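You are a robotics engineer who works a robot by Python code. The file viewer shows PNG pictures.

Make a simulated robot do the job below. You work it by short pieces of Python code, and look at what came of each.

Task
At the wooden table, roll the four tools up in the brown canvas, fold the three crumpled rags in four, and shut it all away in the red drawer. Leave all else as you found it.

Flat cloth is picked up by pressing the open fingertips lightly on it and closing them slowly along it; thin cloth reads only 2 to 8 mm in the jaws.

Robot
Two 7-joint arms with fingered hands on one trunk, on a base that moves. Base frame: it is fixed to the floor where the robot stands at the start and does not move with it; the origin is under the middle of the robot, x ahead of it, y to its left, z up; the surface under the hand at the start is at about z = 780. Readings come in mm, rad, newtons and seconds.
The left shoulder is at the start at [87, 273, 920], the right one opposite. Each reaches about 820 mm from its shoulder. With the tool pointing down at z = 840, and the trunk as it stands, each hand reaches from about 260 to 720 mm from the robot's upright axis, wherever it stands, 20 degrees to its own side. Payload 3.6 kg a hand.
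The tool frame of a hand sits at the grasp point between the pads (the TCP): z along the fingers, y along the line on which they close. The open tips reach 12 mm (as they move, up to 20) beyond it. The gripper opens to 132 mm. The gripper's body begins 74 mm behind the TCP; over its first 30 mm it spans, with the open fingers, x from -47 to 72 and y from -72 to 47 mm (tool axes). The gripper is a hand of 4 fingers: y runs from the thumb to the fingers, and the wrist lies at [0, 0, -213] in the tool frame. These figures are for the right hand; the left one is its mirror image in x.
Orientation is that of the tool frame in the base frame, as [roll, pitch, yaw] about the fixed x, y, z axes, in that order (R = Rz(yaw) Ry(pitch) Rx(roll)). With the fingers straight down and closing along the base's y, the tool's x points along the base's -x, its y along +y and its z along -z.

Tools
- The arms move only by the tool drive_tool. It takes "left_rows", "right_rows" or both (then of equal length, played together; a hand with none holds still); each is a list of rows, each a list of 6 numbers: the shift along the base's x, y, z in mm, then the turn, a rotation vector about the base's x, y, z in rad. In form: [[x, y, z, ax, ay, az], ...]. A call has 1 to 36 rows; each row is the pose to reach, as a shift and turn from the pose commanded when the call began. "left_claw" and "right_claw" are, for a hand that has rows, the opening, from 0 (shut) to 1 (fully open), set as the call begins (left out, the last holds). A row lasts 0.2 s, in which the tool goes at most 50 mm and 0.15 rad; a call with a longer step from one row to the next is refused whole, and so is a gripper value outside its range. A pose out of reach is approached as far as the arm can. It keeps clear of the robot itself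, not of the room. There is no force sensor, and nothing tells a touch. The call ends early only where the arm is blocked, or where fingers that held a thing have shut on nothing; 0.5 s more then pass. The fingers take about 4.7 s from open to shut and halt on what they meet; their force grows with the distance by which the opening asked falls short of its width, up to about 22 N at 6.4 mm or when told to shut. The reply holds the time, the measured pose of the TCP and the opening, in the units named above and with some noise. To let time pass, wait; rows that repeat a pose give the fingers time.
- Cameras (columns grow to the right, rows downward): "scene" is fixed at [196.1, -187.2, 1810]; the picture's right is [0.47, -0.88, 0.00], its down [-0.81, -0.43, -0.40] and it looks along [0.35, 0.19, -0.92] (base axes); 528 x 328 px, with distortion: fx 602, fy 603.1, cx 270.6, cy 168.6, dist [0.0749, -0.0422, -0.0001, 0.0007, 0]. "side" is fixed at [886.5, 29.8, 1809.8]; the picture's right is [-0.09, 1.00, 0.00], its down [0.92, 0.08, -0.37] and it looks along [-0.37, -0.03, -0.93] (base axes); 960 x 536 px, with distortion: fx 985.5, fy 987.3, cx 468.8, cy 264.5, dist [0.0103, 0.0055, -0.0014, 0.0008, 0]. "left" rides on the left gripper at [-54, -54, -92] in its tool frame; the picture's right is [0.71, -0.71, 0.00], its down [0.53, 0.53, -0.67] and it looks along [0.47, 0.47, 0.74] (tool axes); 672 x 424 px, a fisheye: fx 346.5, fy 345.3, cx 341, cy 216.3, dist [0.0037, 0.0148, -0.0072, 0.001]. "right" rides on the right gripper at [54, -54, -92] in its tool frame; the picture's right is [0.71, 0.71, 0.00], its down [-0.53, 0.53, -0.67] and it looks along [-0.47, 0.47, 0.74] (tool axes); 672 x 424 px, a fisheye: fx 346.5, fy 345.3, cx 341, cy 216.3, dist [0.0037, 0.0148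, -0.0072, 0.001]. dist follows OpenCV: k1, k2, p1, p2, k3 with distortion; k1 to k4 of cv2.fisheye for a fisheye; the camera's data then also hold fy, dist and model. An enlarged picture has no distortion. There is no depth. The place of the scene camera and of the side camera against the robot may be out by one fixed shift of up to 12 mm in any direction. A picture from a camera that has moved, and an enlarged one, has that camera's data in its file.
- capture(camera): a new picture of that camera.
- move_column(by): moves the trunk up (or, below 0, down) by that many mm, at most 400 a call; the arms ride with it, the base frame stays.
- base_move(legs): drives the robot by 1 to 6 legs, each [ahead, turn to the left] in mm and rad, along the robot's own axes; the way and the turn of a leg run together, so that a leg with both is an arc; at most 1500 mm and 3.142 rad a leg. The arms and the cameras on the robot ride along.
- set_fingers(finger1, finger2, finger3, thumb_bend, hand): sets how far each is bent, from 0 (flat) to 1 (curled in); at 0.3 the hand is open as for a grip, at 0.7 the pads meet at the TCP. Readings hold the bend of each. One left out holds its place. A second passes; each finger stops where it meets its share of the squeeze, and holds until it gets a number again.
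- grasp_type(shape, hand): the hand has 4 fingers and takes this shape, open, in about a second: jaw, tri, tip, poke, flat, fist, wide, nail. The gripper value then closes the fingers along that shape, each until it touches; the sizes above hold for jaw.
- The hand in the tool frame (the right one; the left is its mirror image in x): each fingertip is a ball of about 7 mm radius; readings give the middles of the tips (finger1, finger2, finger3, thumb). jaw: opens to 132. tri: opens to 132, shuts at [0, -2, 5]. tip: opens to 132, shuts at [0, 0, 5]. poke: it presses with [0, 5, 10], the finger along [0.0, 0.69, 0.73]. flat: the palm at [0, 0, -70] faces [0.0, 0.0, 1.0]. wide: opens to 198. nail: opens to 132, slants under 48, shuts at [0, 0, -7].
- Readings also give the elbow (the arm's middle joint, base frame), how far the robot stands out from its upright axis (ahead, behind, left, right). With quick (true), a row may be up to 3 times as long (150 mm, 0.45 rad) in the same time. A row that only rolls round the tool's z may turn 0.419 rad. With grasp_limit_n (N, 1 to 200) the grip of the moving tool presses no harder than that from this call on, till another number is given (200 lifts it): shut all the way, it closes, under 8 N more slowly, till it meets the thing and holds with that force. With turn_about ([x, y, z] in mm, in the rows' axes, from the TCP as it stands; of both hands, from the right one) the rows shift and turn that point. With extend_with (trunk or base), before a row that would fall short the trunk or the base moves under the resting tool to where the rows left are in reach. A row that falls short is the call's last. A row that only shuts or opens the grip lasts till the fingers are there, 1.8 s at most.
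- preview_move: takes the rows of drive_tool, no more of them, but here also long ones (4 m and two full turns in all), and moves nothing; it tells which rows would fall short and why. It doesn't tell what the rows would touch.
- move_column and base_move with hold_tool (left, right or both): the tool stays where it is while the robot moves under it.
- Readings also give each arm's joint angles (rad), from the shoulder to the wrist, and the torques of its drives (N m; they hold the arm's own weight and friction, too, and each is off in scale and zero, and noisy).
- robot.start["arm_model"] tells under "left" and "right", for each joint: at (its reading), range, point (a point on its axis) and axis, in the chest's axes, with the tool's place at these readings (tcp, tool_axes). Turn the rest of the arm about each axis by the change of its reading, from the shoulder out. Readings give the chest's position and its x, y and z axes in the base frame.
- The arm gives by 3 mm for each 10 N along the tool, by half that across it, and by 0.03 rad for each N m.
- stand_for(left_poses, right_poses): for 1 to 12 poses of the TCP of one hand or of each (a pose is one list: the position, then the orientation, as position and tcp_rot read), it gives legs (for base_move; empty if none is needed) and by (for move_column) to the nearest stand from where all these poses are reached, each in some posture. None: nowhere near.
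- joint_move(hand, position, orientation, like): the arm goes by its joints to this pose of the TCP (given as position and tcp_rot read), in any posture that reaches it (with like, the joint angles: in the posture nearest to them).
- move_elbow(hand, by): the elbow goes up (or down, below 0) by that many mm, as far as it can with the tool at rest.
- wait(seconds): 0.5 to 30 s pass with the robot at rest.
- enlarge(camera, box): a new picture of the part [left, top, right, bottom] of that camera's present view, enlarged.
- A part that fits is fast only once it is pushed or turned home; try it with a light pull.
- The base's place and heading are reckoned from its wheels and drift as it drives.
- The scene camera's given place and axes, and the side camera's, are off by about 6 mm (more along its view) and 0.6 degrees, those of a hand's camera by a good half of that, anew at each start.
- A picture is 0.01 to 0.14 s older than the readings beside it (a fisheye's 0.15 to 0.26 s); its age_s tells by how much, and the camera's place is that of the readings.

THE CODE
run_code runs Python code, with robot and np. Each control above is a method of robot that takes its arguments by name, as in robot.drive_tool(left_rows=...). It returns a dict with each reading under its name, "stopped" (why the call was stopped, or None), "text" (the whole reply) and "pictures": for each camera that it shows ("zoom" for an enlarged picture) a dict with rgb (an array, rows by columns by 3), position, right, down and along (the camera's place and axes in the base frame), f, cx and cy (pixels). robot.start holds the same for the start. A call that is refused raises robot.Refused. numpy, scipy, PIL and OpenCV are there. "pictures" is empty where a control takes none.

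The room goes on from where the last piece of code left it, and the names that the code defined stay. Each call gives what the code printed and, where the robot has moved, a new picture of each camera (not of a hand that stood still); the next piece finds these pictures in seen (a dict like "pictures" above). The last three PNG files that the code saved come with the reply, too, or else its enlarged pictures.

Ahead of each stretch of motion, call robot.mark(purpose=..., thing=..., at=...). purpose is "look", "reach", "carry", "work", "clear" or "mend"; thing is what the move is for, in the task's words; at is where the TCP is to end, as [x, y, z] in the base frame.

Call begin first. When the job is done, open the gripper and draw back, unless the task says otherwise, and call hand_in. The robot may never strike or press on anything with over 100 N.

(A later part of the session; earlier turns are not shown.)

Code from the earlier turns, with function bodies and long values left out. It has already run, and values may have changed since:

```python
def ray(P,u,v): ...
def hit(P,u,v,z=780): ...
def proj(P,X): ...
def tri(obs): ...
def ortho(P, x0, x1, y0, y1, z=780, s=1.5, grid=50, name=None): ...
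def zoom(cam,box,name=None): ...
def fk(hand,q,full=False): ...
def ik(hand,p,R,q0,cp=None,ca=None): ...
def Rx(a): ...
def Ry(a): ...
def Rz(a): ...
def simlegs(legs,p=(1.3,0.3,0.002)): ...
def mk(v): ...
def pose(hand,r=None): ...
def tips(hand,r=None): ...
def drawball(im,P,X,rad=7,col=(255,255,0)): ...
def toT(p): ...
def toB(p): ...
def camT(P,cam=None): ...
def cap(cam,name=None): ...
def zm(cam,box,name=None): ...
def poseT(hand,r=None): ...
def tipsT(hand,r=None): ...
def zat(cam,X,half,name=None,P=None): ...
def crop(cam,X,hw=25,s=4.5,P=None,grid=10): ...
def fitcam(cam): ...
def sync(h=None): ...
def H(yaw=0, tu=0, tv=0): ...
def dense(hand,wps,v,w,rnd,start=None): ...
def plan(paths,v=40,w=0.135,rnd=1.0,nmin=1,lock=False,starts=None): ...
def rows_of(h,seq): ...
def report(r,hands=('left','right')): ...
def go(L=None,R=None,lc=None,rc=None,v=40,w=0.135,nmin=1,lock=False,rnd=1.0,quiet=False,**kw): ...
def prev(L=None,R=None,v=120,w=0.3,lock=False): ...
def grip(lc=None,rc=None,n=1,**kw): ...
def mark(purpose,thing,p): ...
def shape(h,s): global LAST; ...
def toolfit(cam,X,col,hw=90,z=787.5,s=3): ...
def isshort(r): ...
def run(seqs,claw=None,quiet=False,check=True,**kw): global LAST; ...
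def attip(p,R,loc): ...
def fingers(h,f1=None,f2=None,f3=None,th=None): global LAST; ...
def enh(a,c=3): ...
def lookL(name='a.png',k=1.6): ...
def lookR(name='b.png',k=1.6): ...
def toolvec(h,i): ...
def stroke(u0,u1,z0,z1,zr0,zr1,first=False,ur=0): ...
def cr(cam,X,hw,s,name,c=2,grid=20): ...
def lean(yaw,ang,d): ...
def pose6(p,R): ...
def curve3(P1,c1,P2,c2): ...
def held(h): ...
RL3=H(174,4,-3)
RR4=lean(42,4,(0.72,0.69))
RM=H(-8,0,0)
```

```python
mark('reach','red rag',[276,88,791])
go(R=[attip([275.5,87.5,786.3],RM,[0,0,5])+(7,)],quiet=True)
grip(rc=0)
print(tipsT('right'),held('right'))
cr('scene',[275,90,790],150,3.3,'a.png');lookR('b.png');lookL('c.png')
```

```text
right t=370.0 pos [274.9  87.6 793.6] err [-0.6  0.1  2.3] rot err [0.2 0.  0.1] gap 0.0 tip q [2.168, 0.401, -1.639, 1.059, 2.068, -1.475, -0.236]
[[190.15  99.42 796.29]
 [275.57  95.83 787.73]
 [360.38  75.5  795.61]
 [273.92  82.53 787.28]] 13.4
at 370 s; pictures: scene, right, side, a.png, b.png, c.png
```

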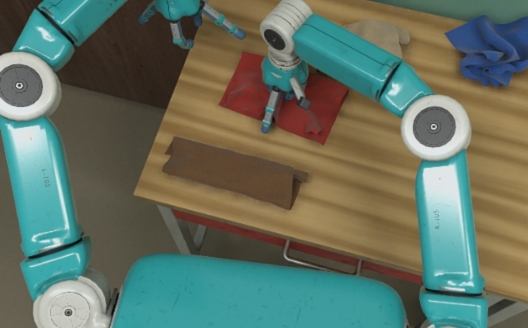

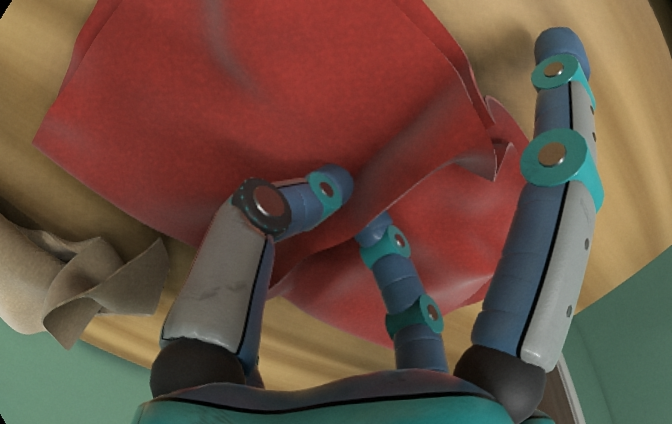

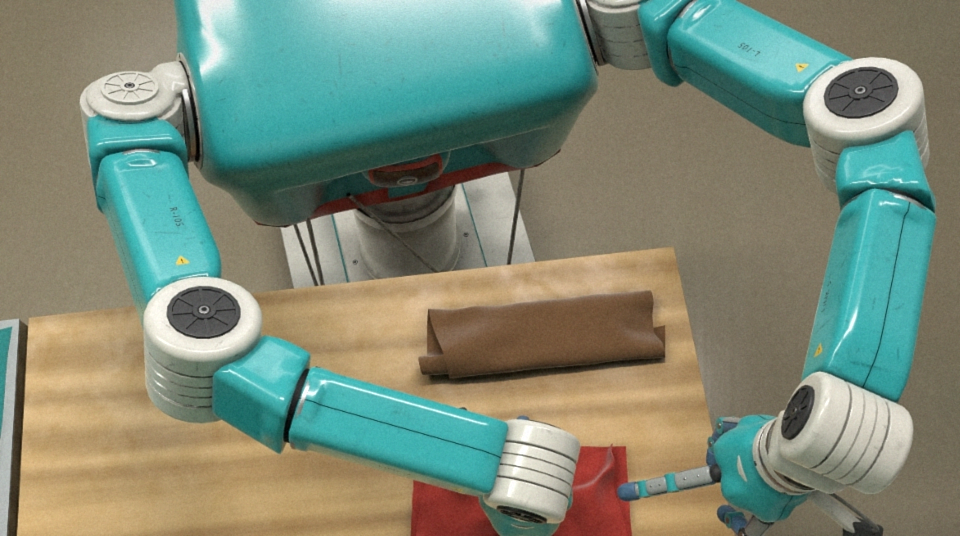

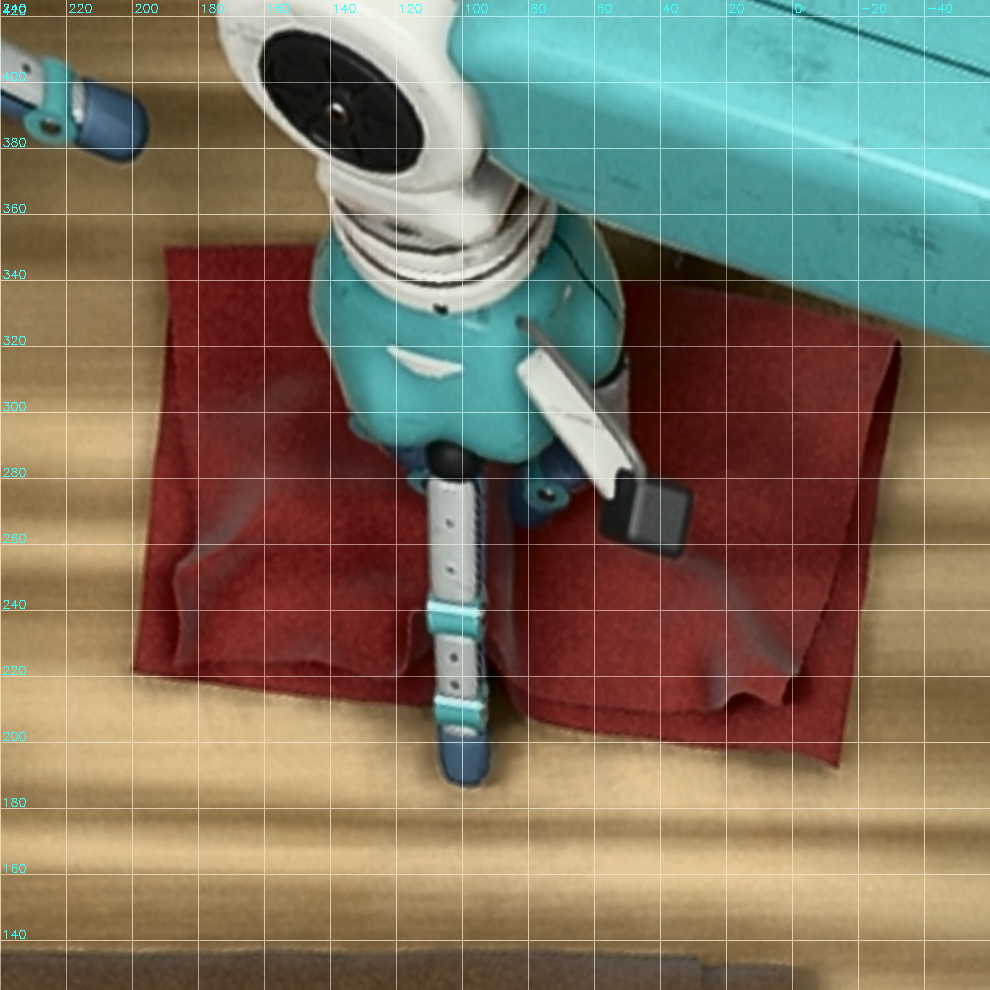

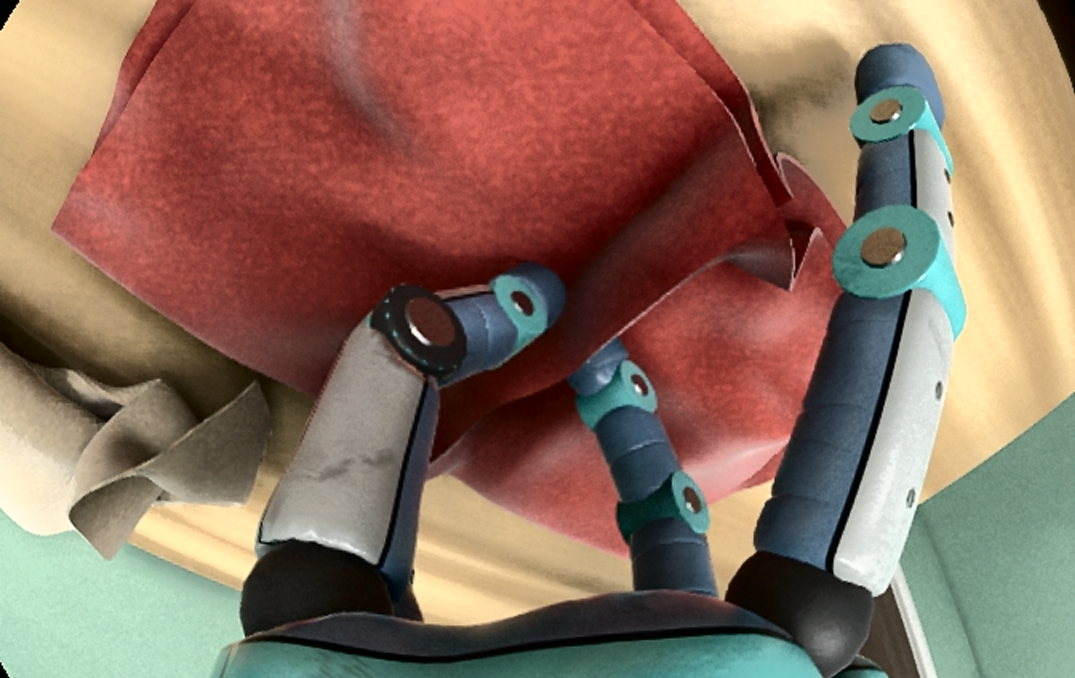

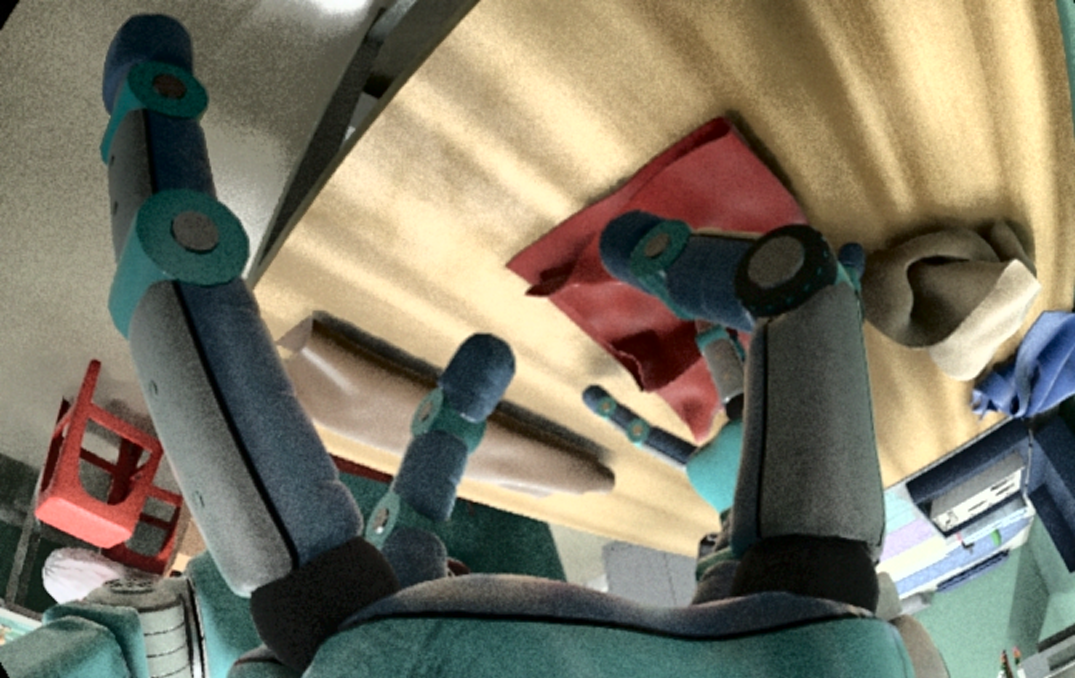

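```python
mark('work','red rag',[110,-190,925])
go(R=[((275,87,830),RM,15),((268,75,905),RM,22),((225,-10,930),H(-5),30),((110,-190,925),H(0),35)])
LAST=robot.wait(seconds=1)
print(held('right'))
zat('scene',[110,-190,870],70,'a.png');zat('side',[110,-190,870],130,'b.png');lookR('c.png')
```

```text
right t=373.9 pos [ 109.  -189.2  924.9] err [-1.   0.8 -0.1] rot err [-0.1  0.2  0.1] gap 0.0 tip q [2.379, 1.442, -1.429, 2.15, 2.293, -1.698, -0.171]
11.7
at 377 s; pictures: scene, right, side, a.png, b.png, c.png
```

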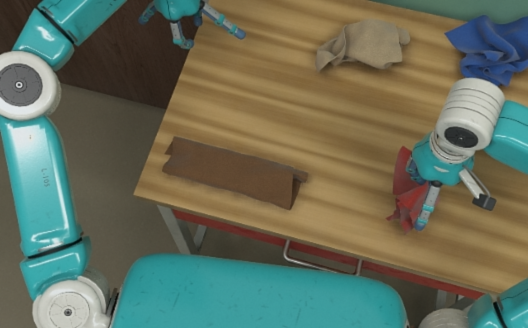

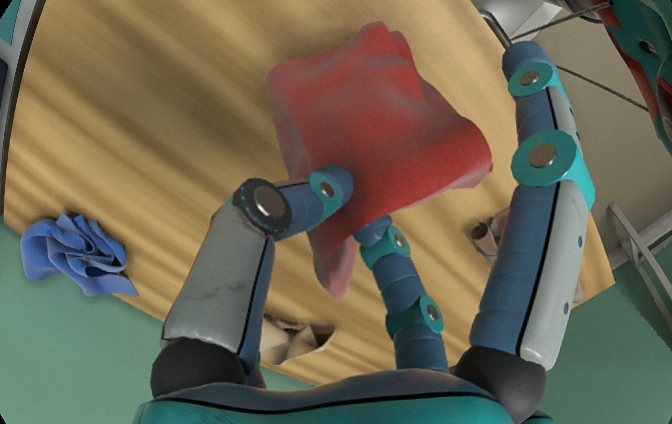

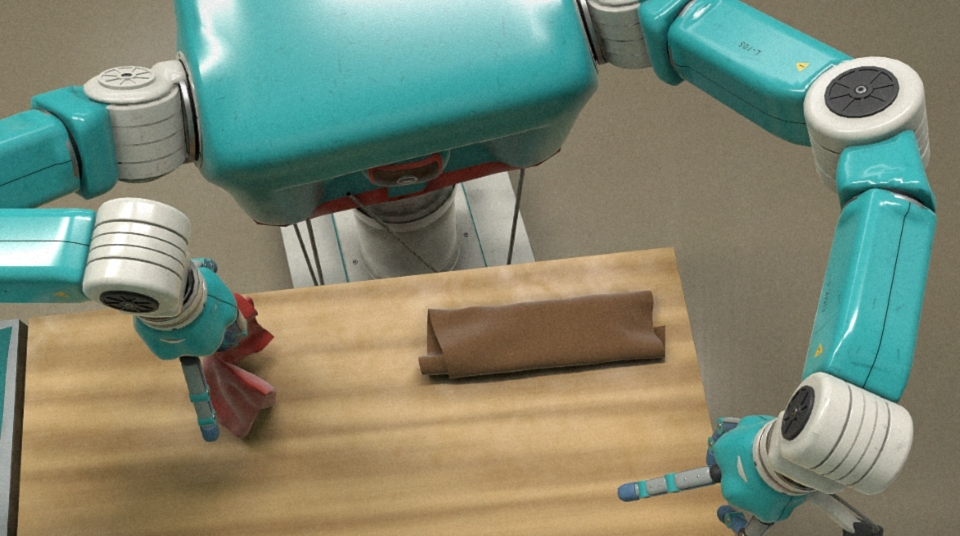

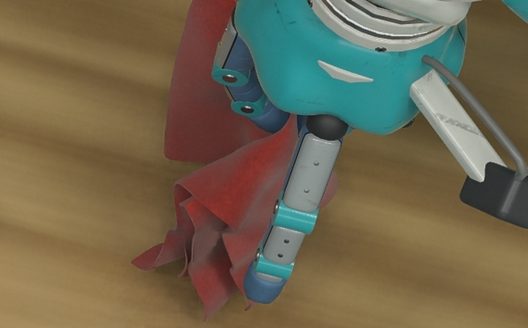

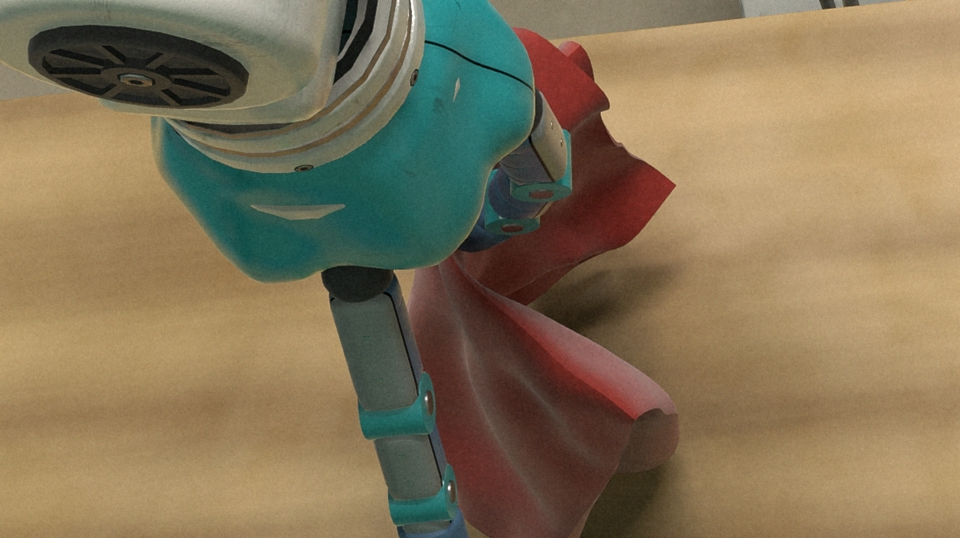

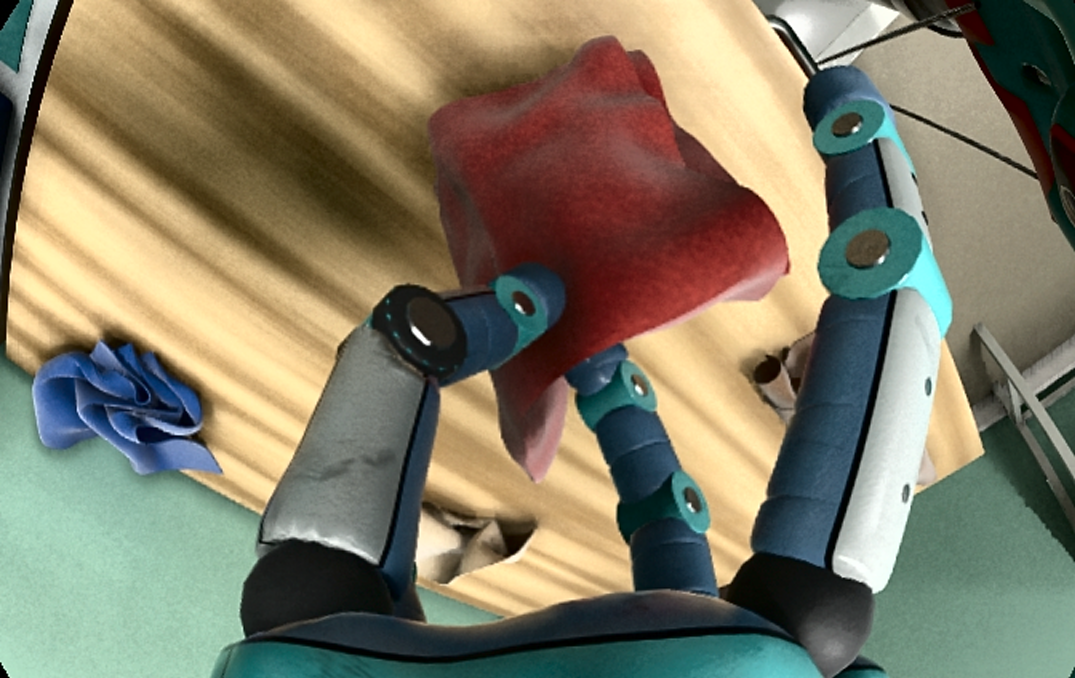

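```python
Z1=zat('left',[110,-190,865],55,'a.png');Z4=zat('side',[125,-190,865],130,'b.png');Z3=zat('scene',[125,-190,865],70,'c.png');PR=cap('right')
```

```text
at 377 s; pictures: a.png, b.png, c.png
```

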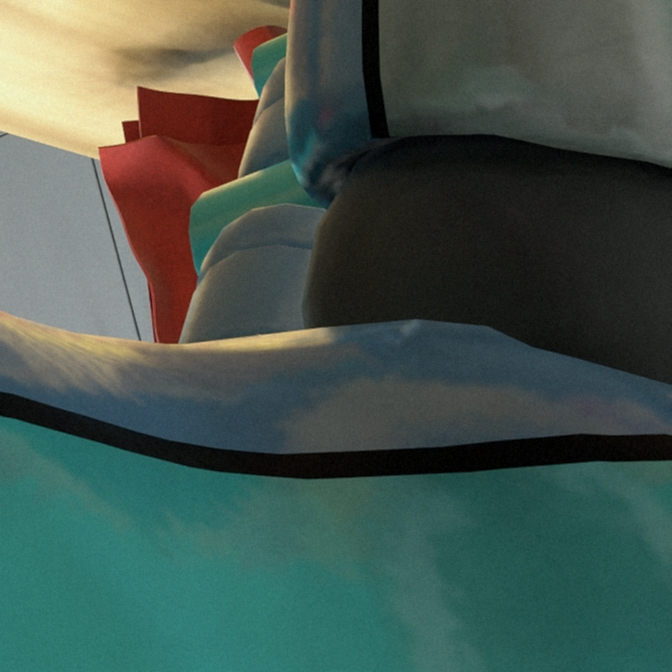

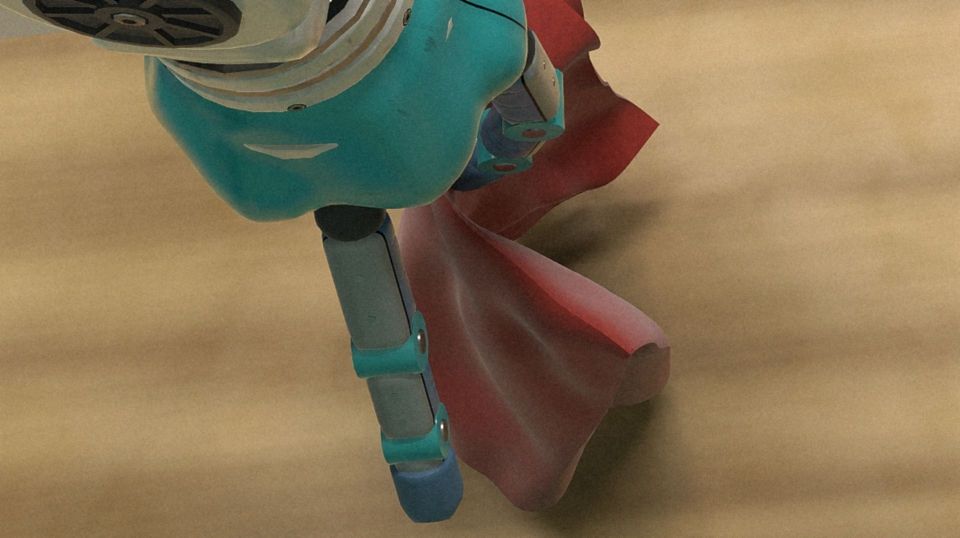

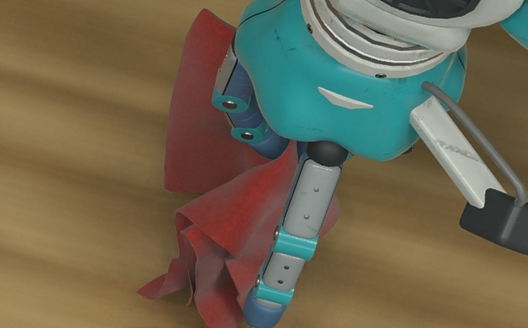

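```python
print('far end',tri([(Z4,630,352),(Z3,205,10)]),tri([(Z4,630,352),(PR,335,298)]),tri([(Z3,205,10),(PR,335,298)]))
for p in [(178,210),(228,275),(240,235)]:print('near end',p,tri([(Z3,*p),(PR,490,165)]),tri([(Z3,*p),(PR,475,187)]))
print('corner',tri([(Z4,658,124),(Z3,137,293)]))
print('far bottom',tri([(Z4,535,510),(PR,272,72)]),tri([(Z4,668,380),(Z3,165,190)]))
```

```text
far end (array([ 165.22, -142.99,  915.33]), [0.5, 0.5]) (array([ 163.81, -141.47,  914.33]), [1.6, 1.6]) (array([ 162.53, -142.56,  916.89]), [1.9, 1.9])
near end (178, 210) (array([  67.81, -151.78,  912.23]), [5.5, 5.5]) (array([  73.23, -150.17,  912.29]), [0.2, 0.2])
near end (228, 275) (array([  54.27, -171.11,  925.62]), [8.4, 8.4]) (array([  58.07, -170.83,  928.26]), [12.8, 12.8])
near end (240, 235) (array([  60.95, -173.56,  933.92]), [0.5, 0.5]) (array([  64.9 , -172.72,  934.94]), [4.6, 4.6])
corner (array([  71.51, -151.16,  811.73]), [0.1, 0.1])
far bottom (array([ 160.28, -214.14,  722.36]), [7.1, 7.1]) (array([ 137.75, -156.89,  780.5 ]), [0.2, 0.2])
at 377 s; pictures: none, as the robot has not moved
```

```python
mark('work','red rag',[100,-335,806])
RP=H(0,0,24)
go(R=[((107,-222,905),H(0,0,5),16),((100,-318,822),H(0,0,20),18),((100,-335,806),RP,10)])
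print(held('right'),tipsT('right'))
cr('scene',[100,-290,785],100,4.5,'a.png');cr('side',[100,-290,785],100,4.5,'b.png');lookR('c.png')
```

```text
right t=379.9 pos [  99.7 -334.8  806.3] err [-0.3  0.2  0.3] rot err [ 0.2 -0.1  0.2] gap 0.0 tip q [2.108, 2.236, -1.71, 2.318, 2.201, -1.381, -0.949]
13.6 [[  24.63 -332.84  802.21]
 [  99.3  -324.58  804.09]
 [ 184.33 -334.84  806.31]
 [  99.45 -336.94  798.42]]
at 381 s; pictures: scene, right, side, a.png, b.png, c.png
```

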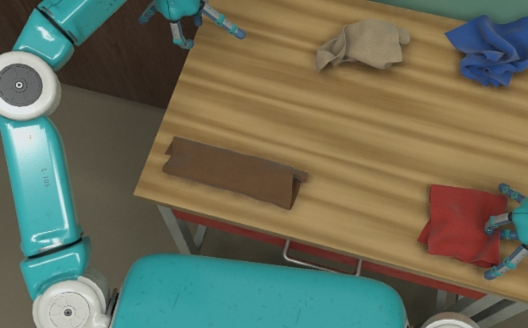

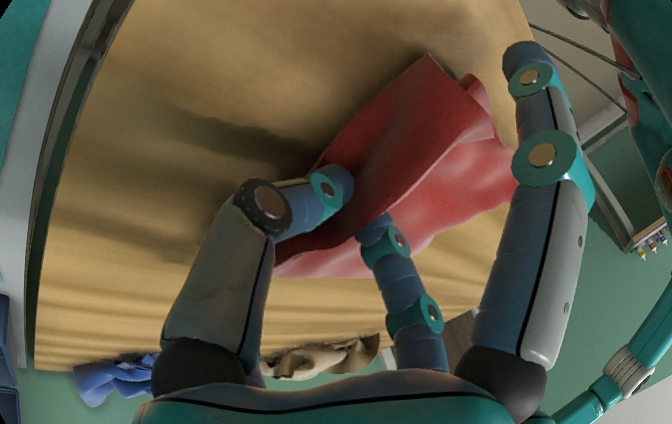

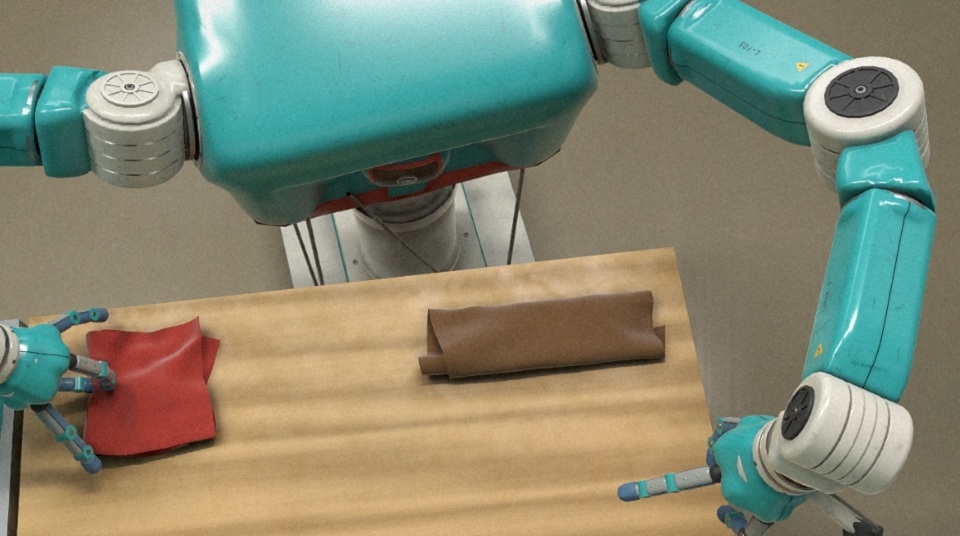

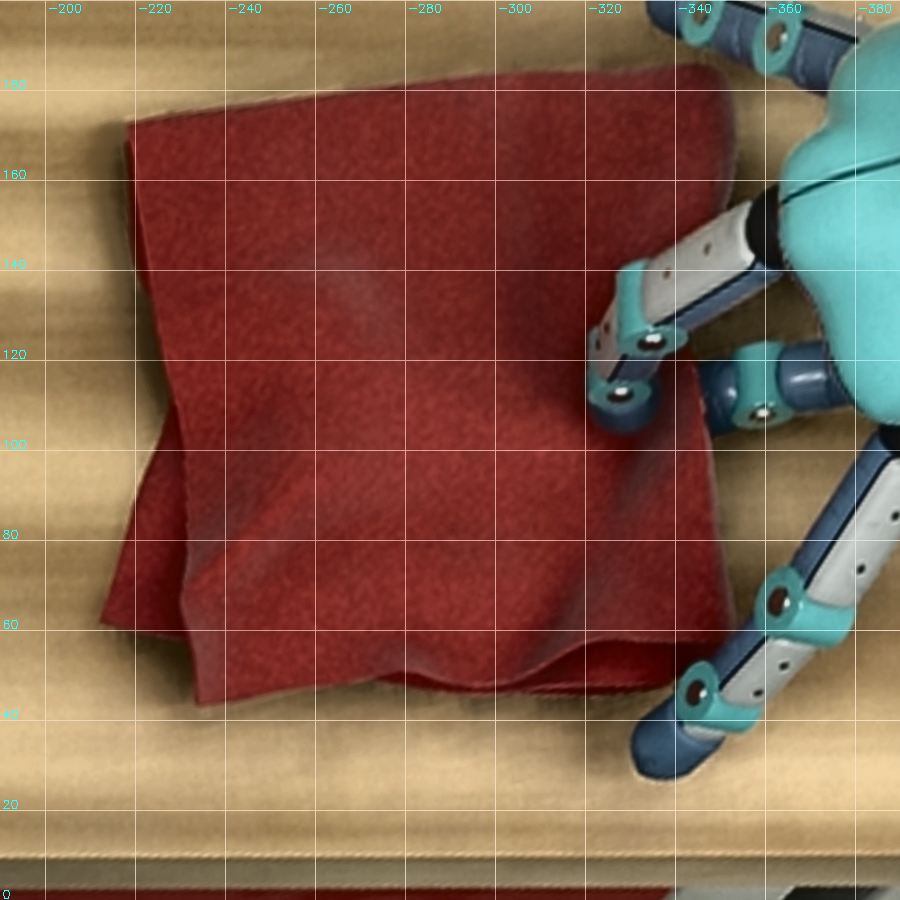

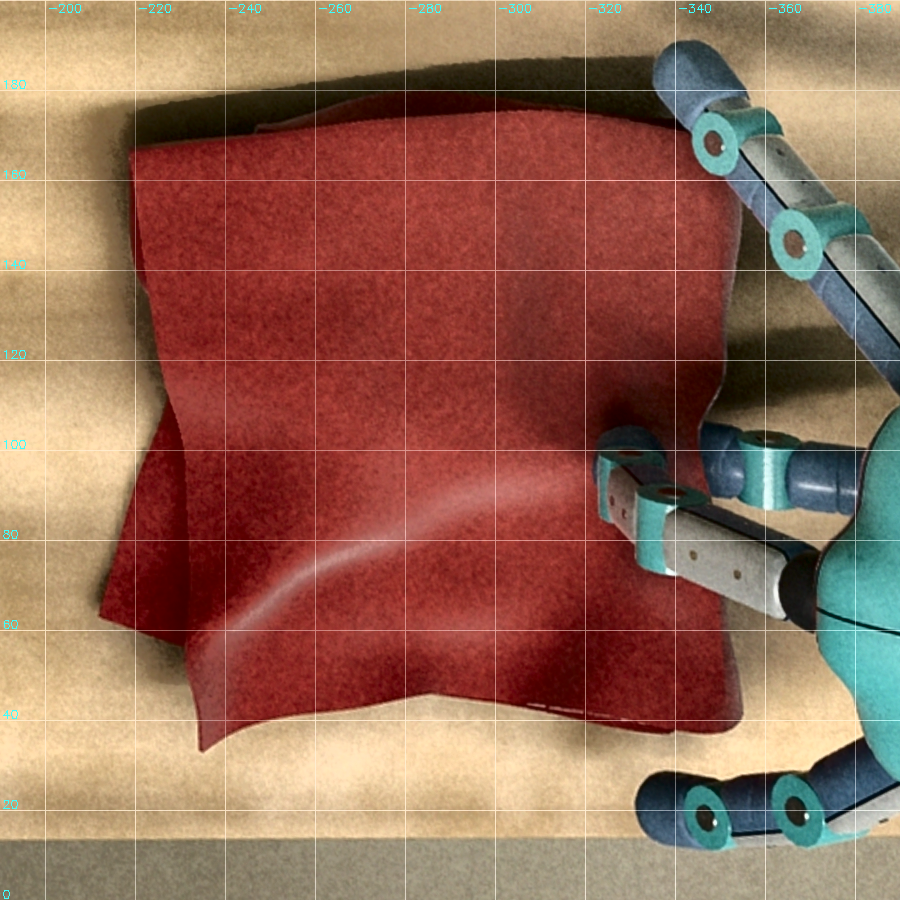

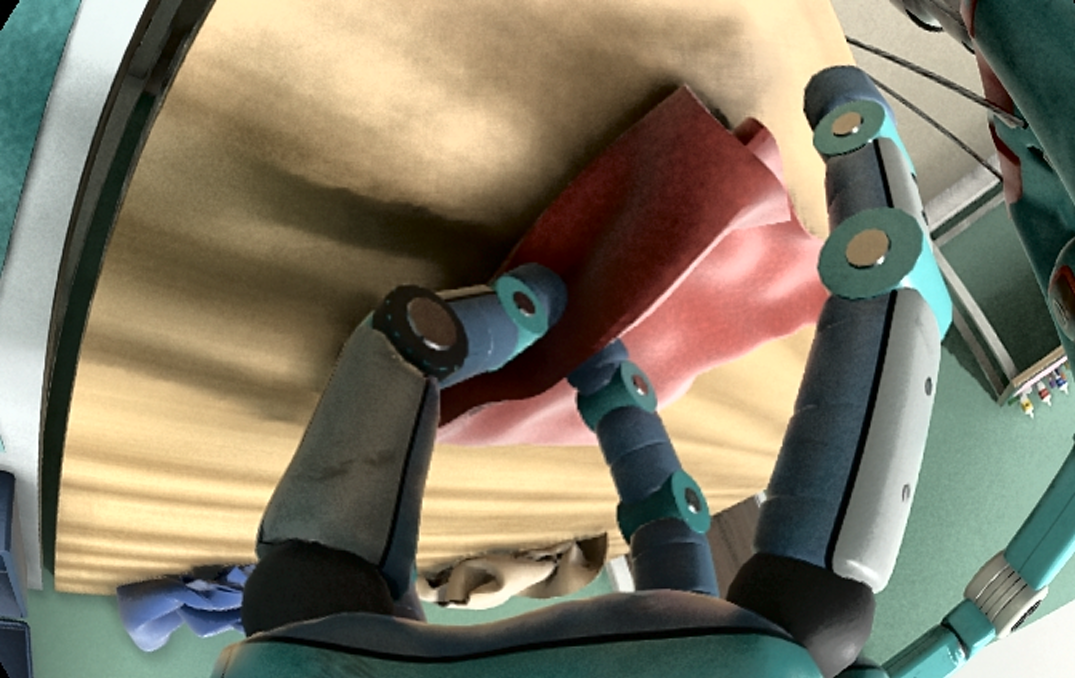

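```python
mark('clear','red rag',[105,-365,870])
go(R=[((100,-345,808),RP,2.2)],rc=36,nmin=5,quiet=True)
go(R=[((100,-362,816),RP,10),((104,-366,845),H(0,0,18),14),((125,-330,900),H(0,6,8),25)])
cr('side',[100,-290,785],100,4.5,'a.png');Zs=cr('scene',[420,-35,790],105,4.5,'b.png');Zl=zat('left',[420,-35,790],75,'c.png')
```

```text
right t=384.5 pos [ 125.  -329.9  899.6] err [-0.   0.1 -0.4] rot err [ 0.1 -0.  -0.3] gap 37.2 tip q [2.187, 1.997, -1.375, 2.217, 2.159, -1.698, -0.649]
at 385 s; pictures: scene, right, side, a.png, b.png, c.png
```

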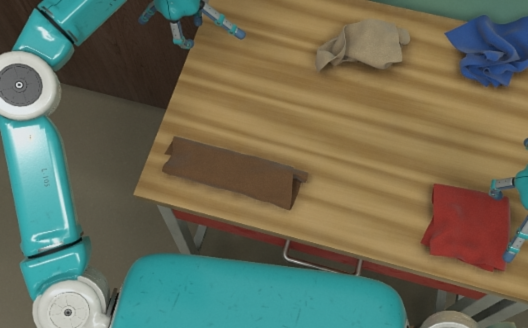

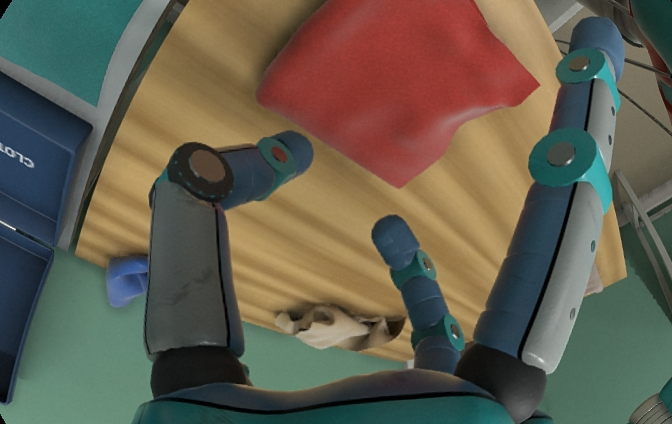

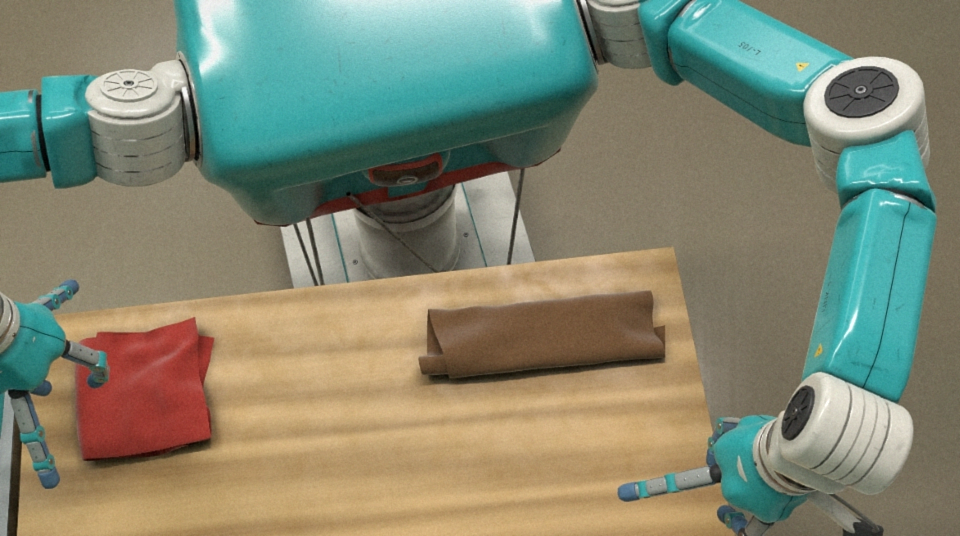

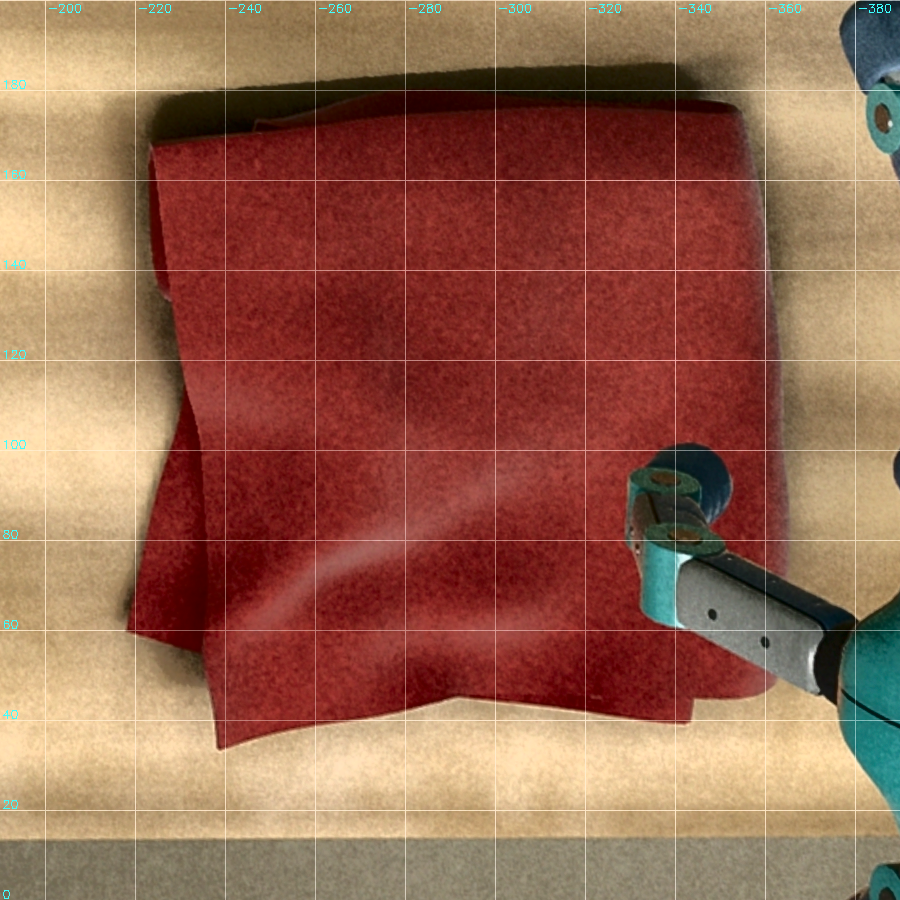

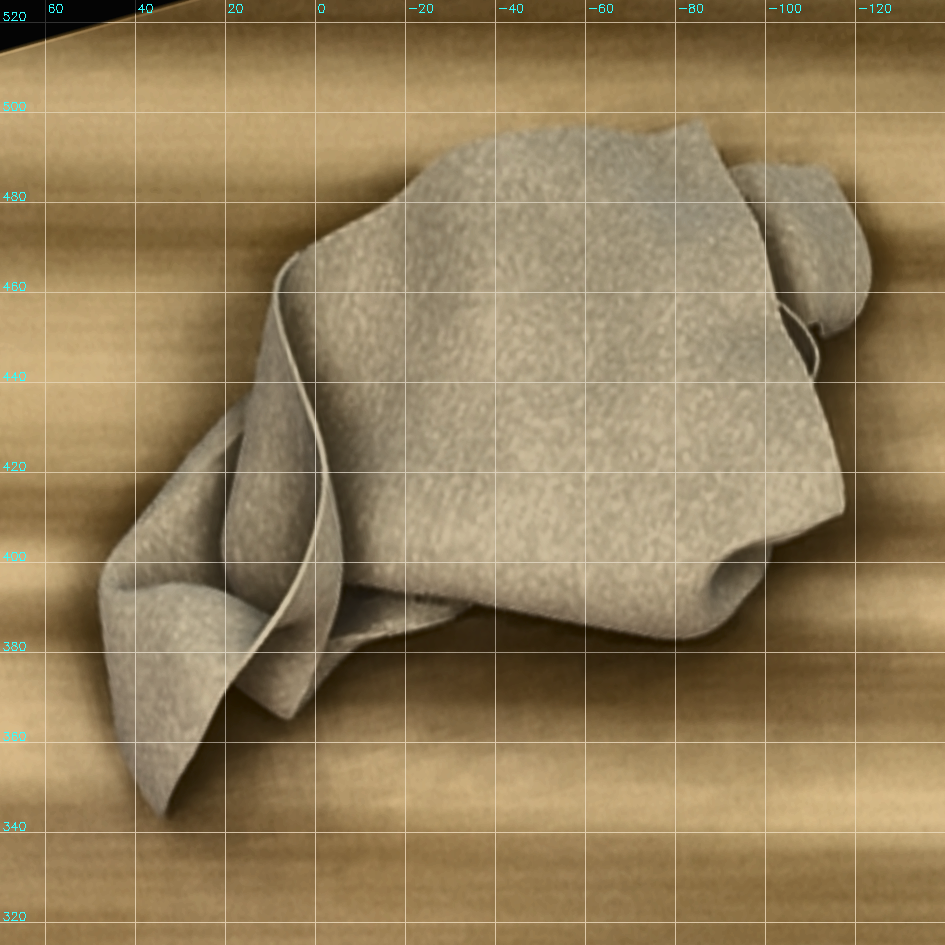

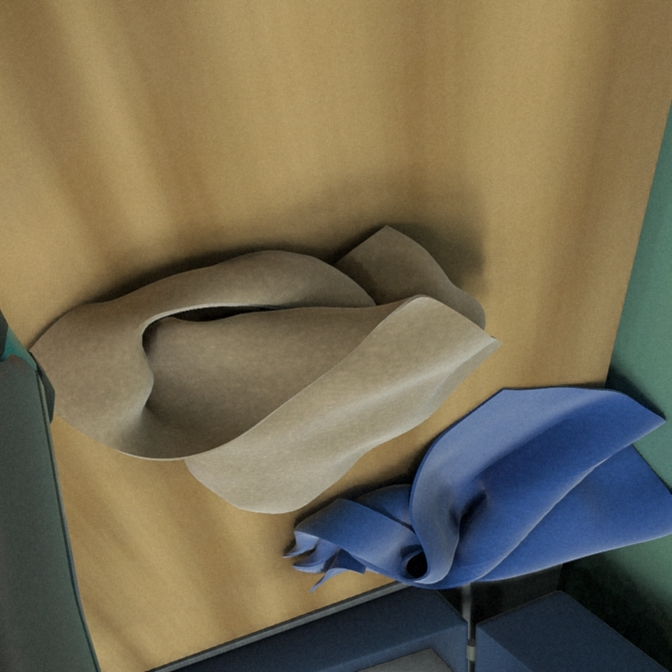

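```python
Z3=zat('scene',[375,25,795],32,'a.png');Z2=zat('right',[375,20,795],40,'b.png');Z1=zat('left',[375,25,795],45,'c.png')
```

```text
at 385 s; pictures: a.png, b.png, c.png
```

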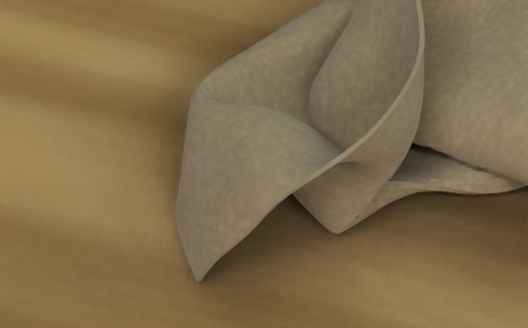

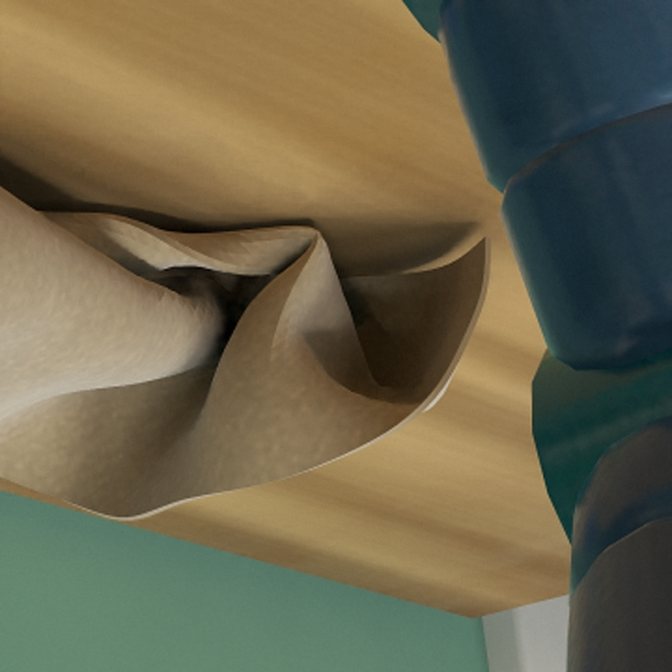

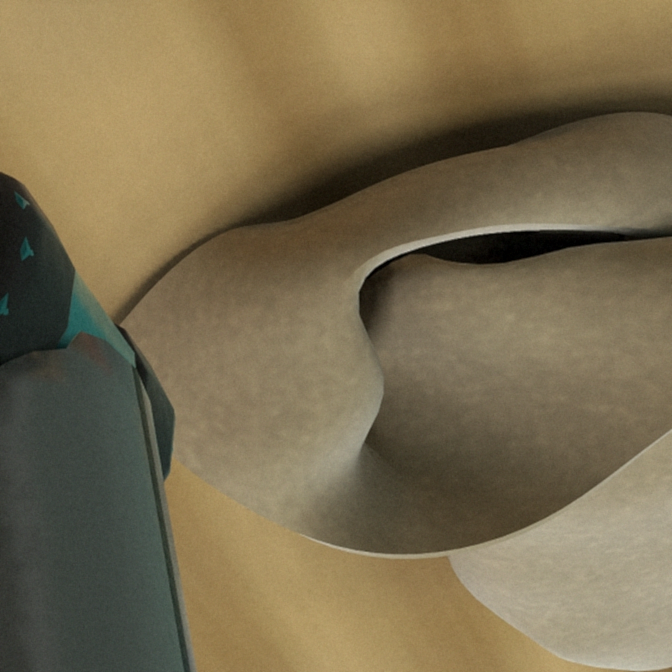

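```python
print('P1',tri([(Z3,199,281),(Z2,487,237)]),tri([(Z3,199,281),(Z2,487,237),(Z1,119,324)]))
up=[(487,237),(484,290),(465,345),(435,400),(380,437),(310,470),(230,492),(160,508),(122,518)]
print('upper edge');curve3(Z3,[(225,257),(255,228),(290,195),(340,160),(385,115),(415,60)],Z2,up)
lo=[(487,237),(455,260),(420,272),(380,275),(340,278)]
print('lower edge');curve3(Z3,[(187,258),(177,225),(178,190),(184,140)],Z2,lo)
print('lower edge L');curve3(Z3,[(187,258),(177,225),(178,190),(184,140)],Z1,[(119,324),(165,275),(210,238),(250,225),(300,216),(380,180)])
print('P2',tri([(Zs,*proj(Zs,[[497,-86,790]])[0]),(Zl,500,343)]))
```

```text
P1 (array([344.81,  34.68, 784.02]), [1.8, 1.8]) (array([351.05,  38.34, 779.01]), [3.8, 4.9, 4.4])
upper edge
(225, 257) [344.36  28.57 800.3 ] 0.08 [476.15 312.73]
(255, 228) [347.11  22.9  810.84] 0.11 [455.49 362.43]
(290, 195) [352.11  16.52 820.01] 0.05 [421.44 409.12]
(340, 160) [360.17   7.11 826.8 ] 0.09 [362.38 445.31]
(385, 115) [371.93  -0.27 831.07] 0.06 [293.94 474.42]
(415, 60) [388.19  -3.58 831.78] 0.04 [219.45 494.41]
lower edge
(187, 258) [352.55  38.58 783.56] 0.03 [461.43 255.38]
(177, 225) [362.    43.3  781.92] 0.04 [437.93 265.85]
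(178, 190) [373.15  45.68 779.78] 0.03 [402.01 273.35]
(184, 140) [390.63  48.21 775.17] 0.03 [343.92 277.71]
lower edge L
(187, 258) [356.07  39.06 778.11] 0.03 [122.16 320.64]
(177, 225) [364.67  43.66 777.89] 0.01 [160.05 280.27]
(178, 190) [374.84  45.92 777.22] 0.05 [210.62 237.8 ]
(184, 140) [385.22  47.43 783.15] 0.02 [287.95 218.17]
P2 (array([488.45, -85.62, 801.22]), [0.3, 0.3])
at 385 s; pictures: none, as the robot has not moved
```

```python
RB=H(18,8,-7)
mark('reach','beige rag',[350,33,795])
go(L=[((300,130,875),H(50,4,-8)),((312,28,822),RB,25),attip([324,24,793],RB,[0,0,5])+(12,),attip([340,29,790],RB,[0,0,5])+(8,)],lc=22)
print(tipsT('left'))
Z1=zat('left',[355,34,790],75,'a.png');Z3=zat('scene',[360,30,790],26,'b.png');Z2=zat('right',[355,30,795],32,'c.png')
```

```text
left t=387.9 pos [338.9  30.6 793.9] err [-0.4  1.  -1. ] rot err [ 0.1  0.1 -0. ] gap 22.0 tip q [2.1, 0.267, -1.538, 0.771, -1.192, 1.393, -0.487]
[[428.29  61.73 812.08]
 [334.06  46.13 786.64]
 [246.42   1.4  793.67]
 [346.27  13.29 791.97]]
at 388 s; pictures: scene, left, side, a.png, b.png, c.png
```

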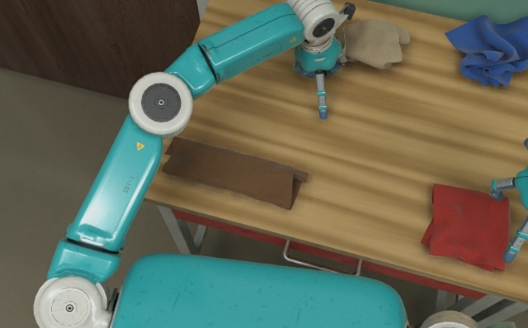

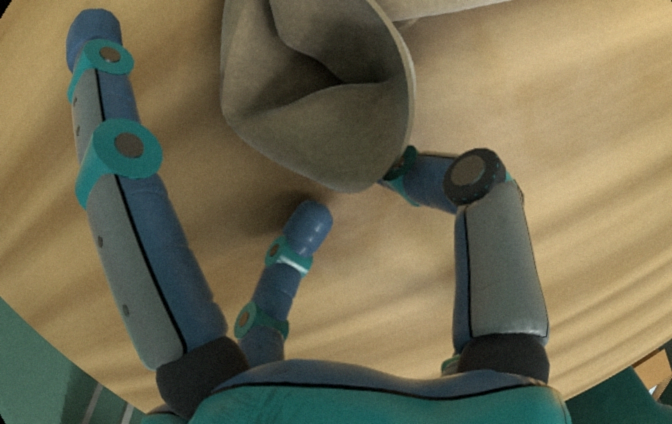

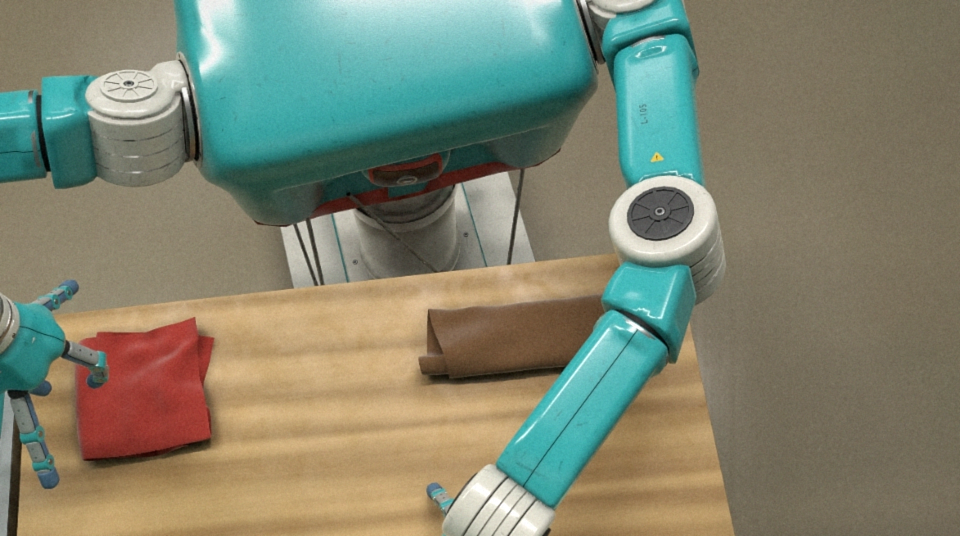

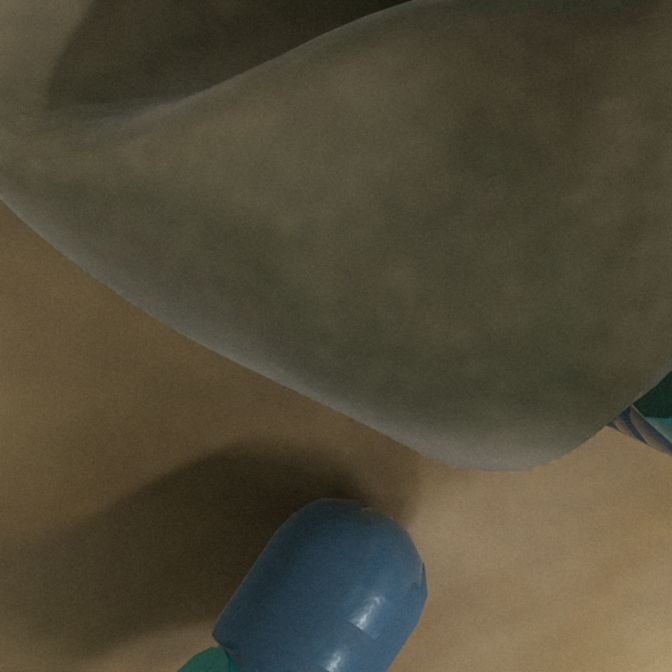

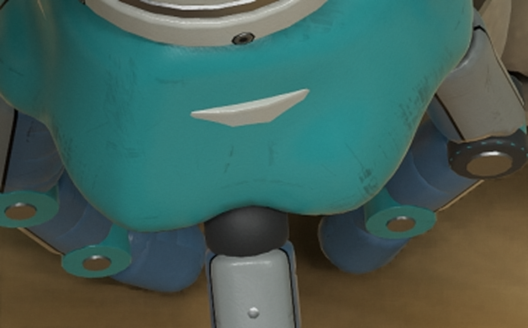

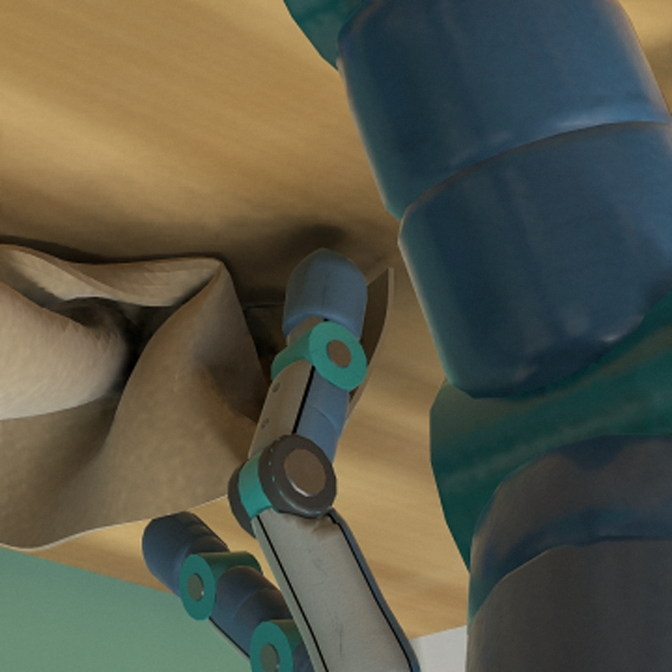

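```python
mark('reach','beige rag',[360,36,798])
go(L=[attip([361,35,793],RB,[0,0,5])+(7,)],quiet=True)
print(tipsT('left'))
Z1=zat('left',[361,35,793],80,'a.png')
grip(lc=0)
print(tipsT('left'),held('left'))
zat('left',[361,35,793],80,'b.png');Z2=zat('right',[355,30,795],32,'c.png')
```

```text
[[449.38  67.91 815.77]
 [355.18  52.36 790.17]
 [267.54   7.6  796.97]
 [367.39  19.51 795.43]]
left t=391.4 pos [360.1  36.7 797.2] err [-0.2  1.1 -0.7] rot err [ 0.2 -0.   0.1] gap 0.0 tip q [2.075, 0.161, -1.457, 0.51, -1.26, 1.47, -0.627]
[[441.93  65.01 808.04]
 [360.99  39.1  788.09]
 [276.27   9.16 791.58]
 [362.43  30.71 791.13]] 9.0
at 391 s; pictures: scene, left, side, a.png, b.png, c.png
```

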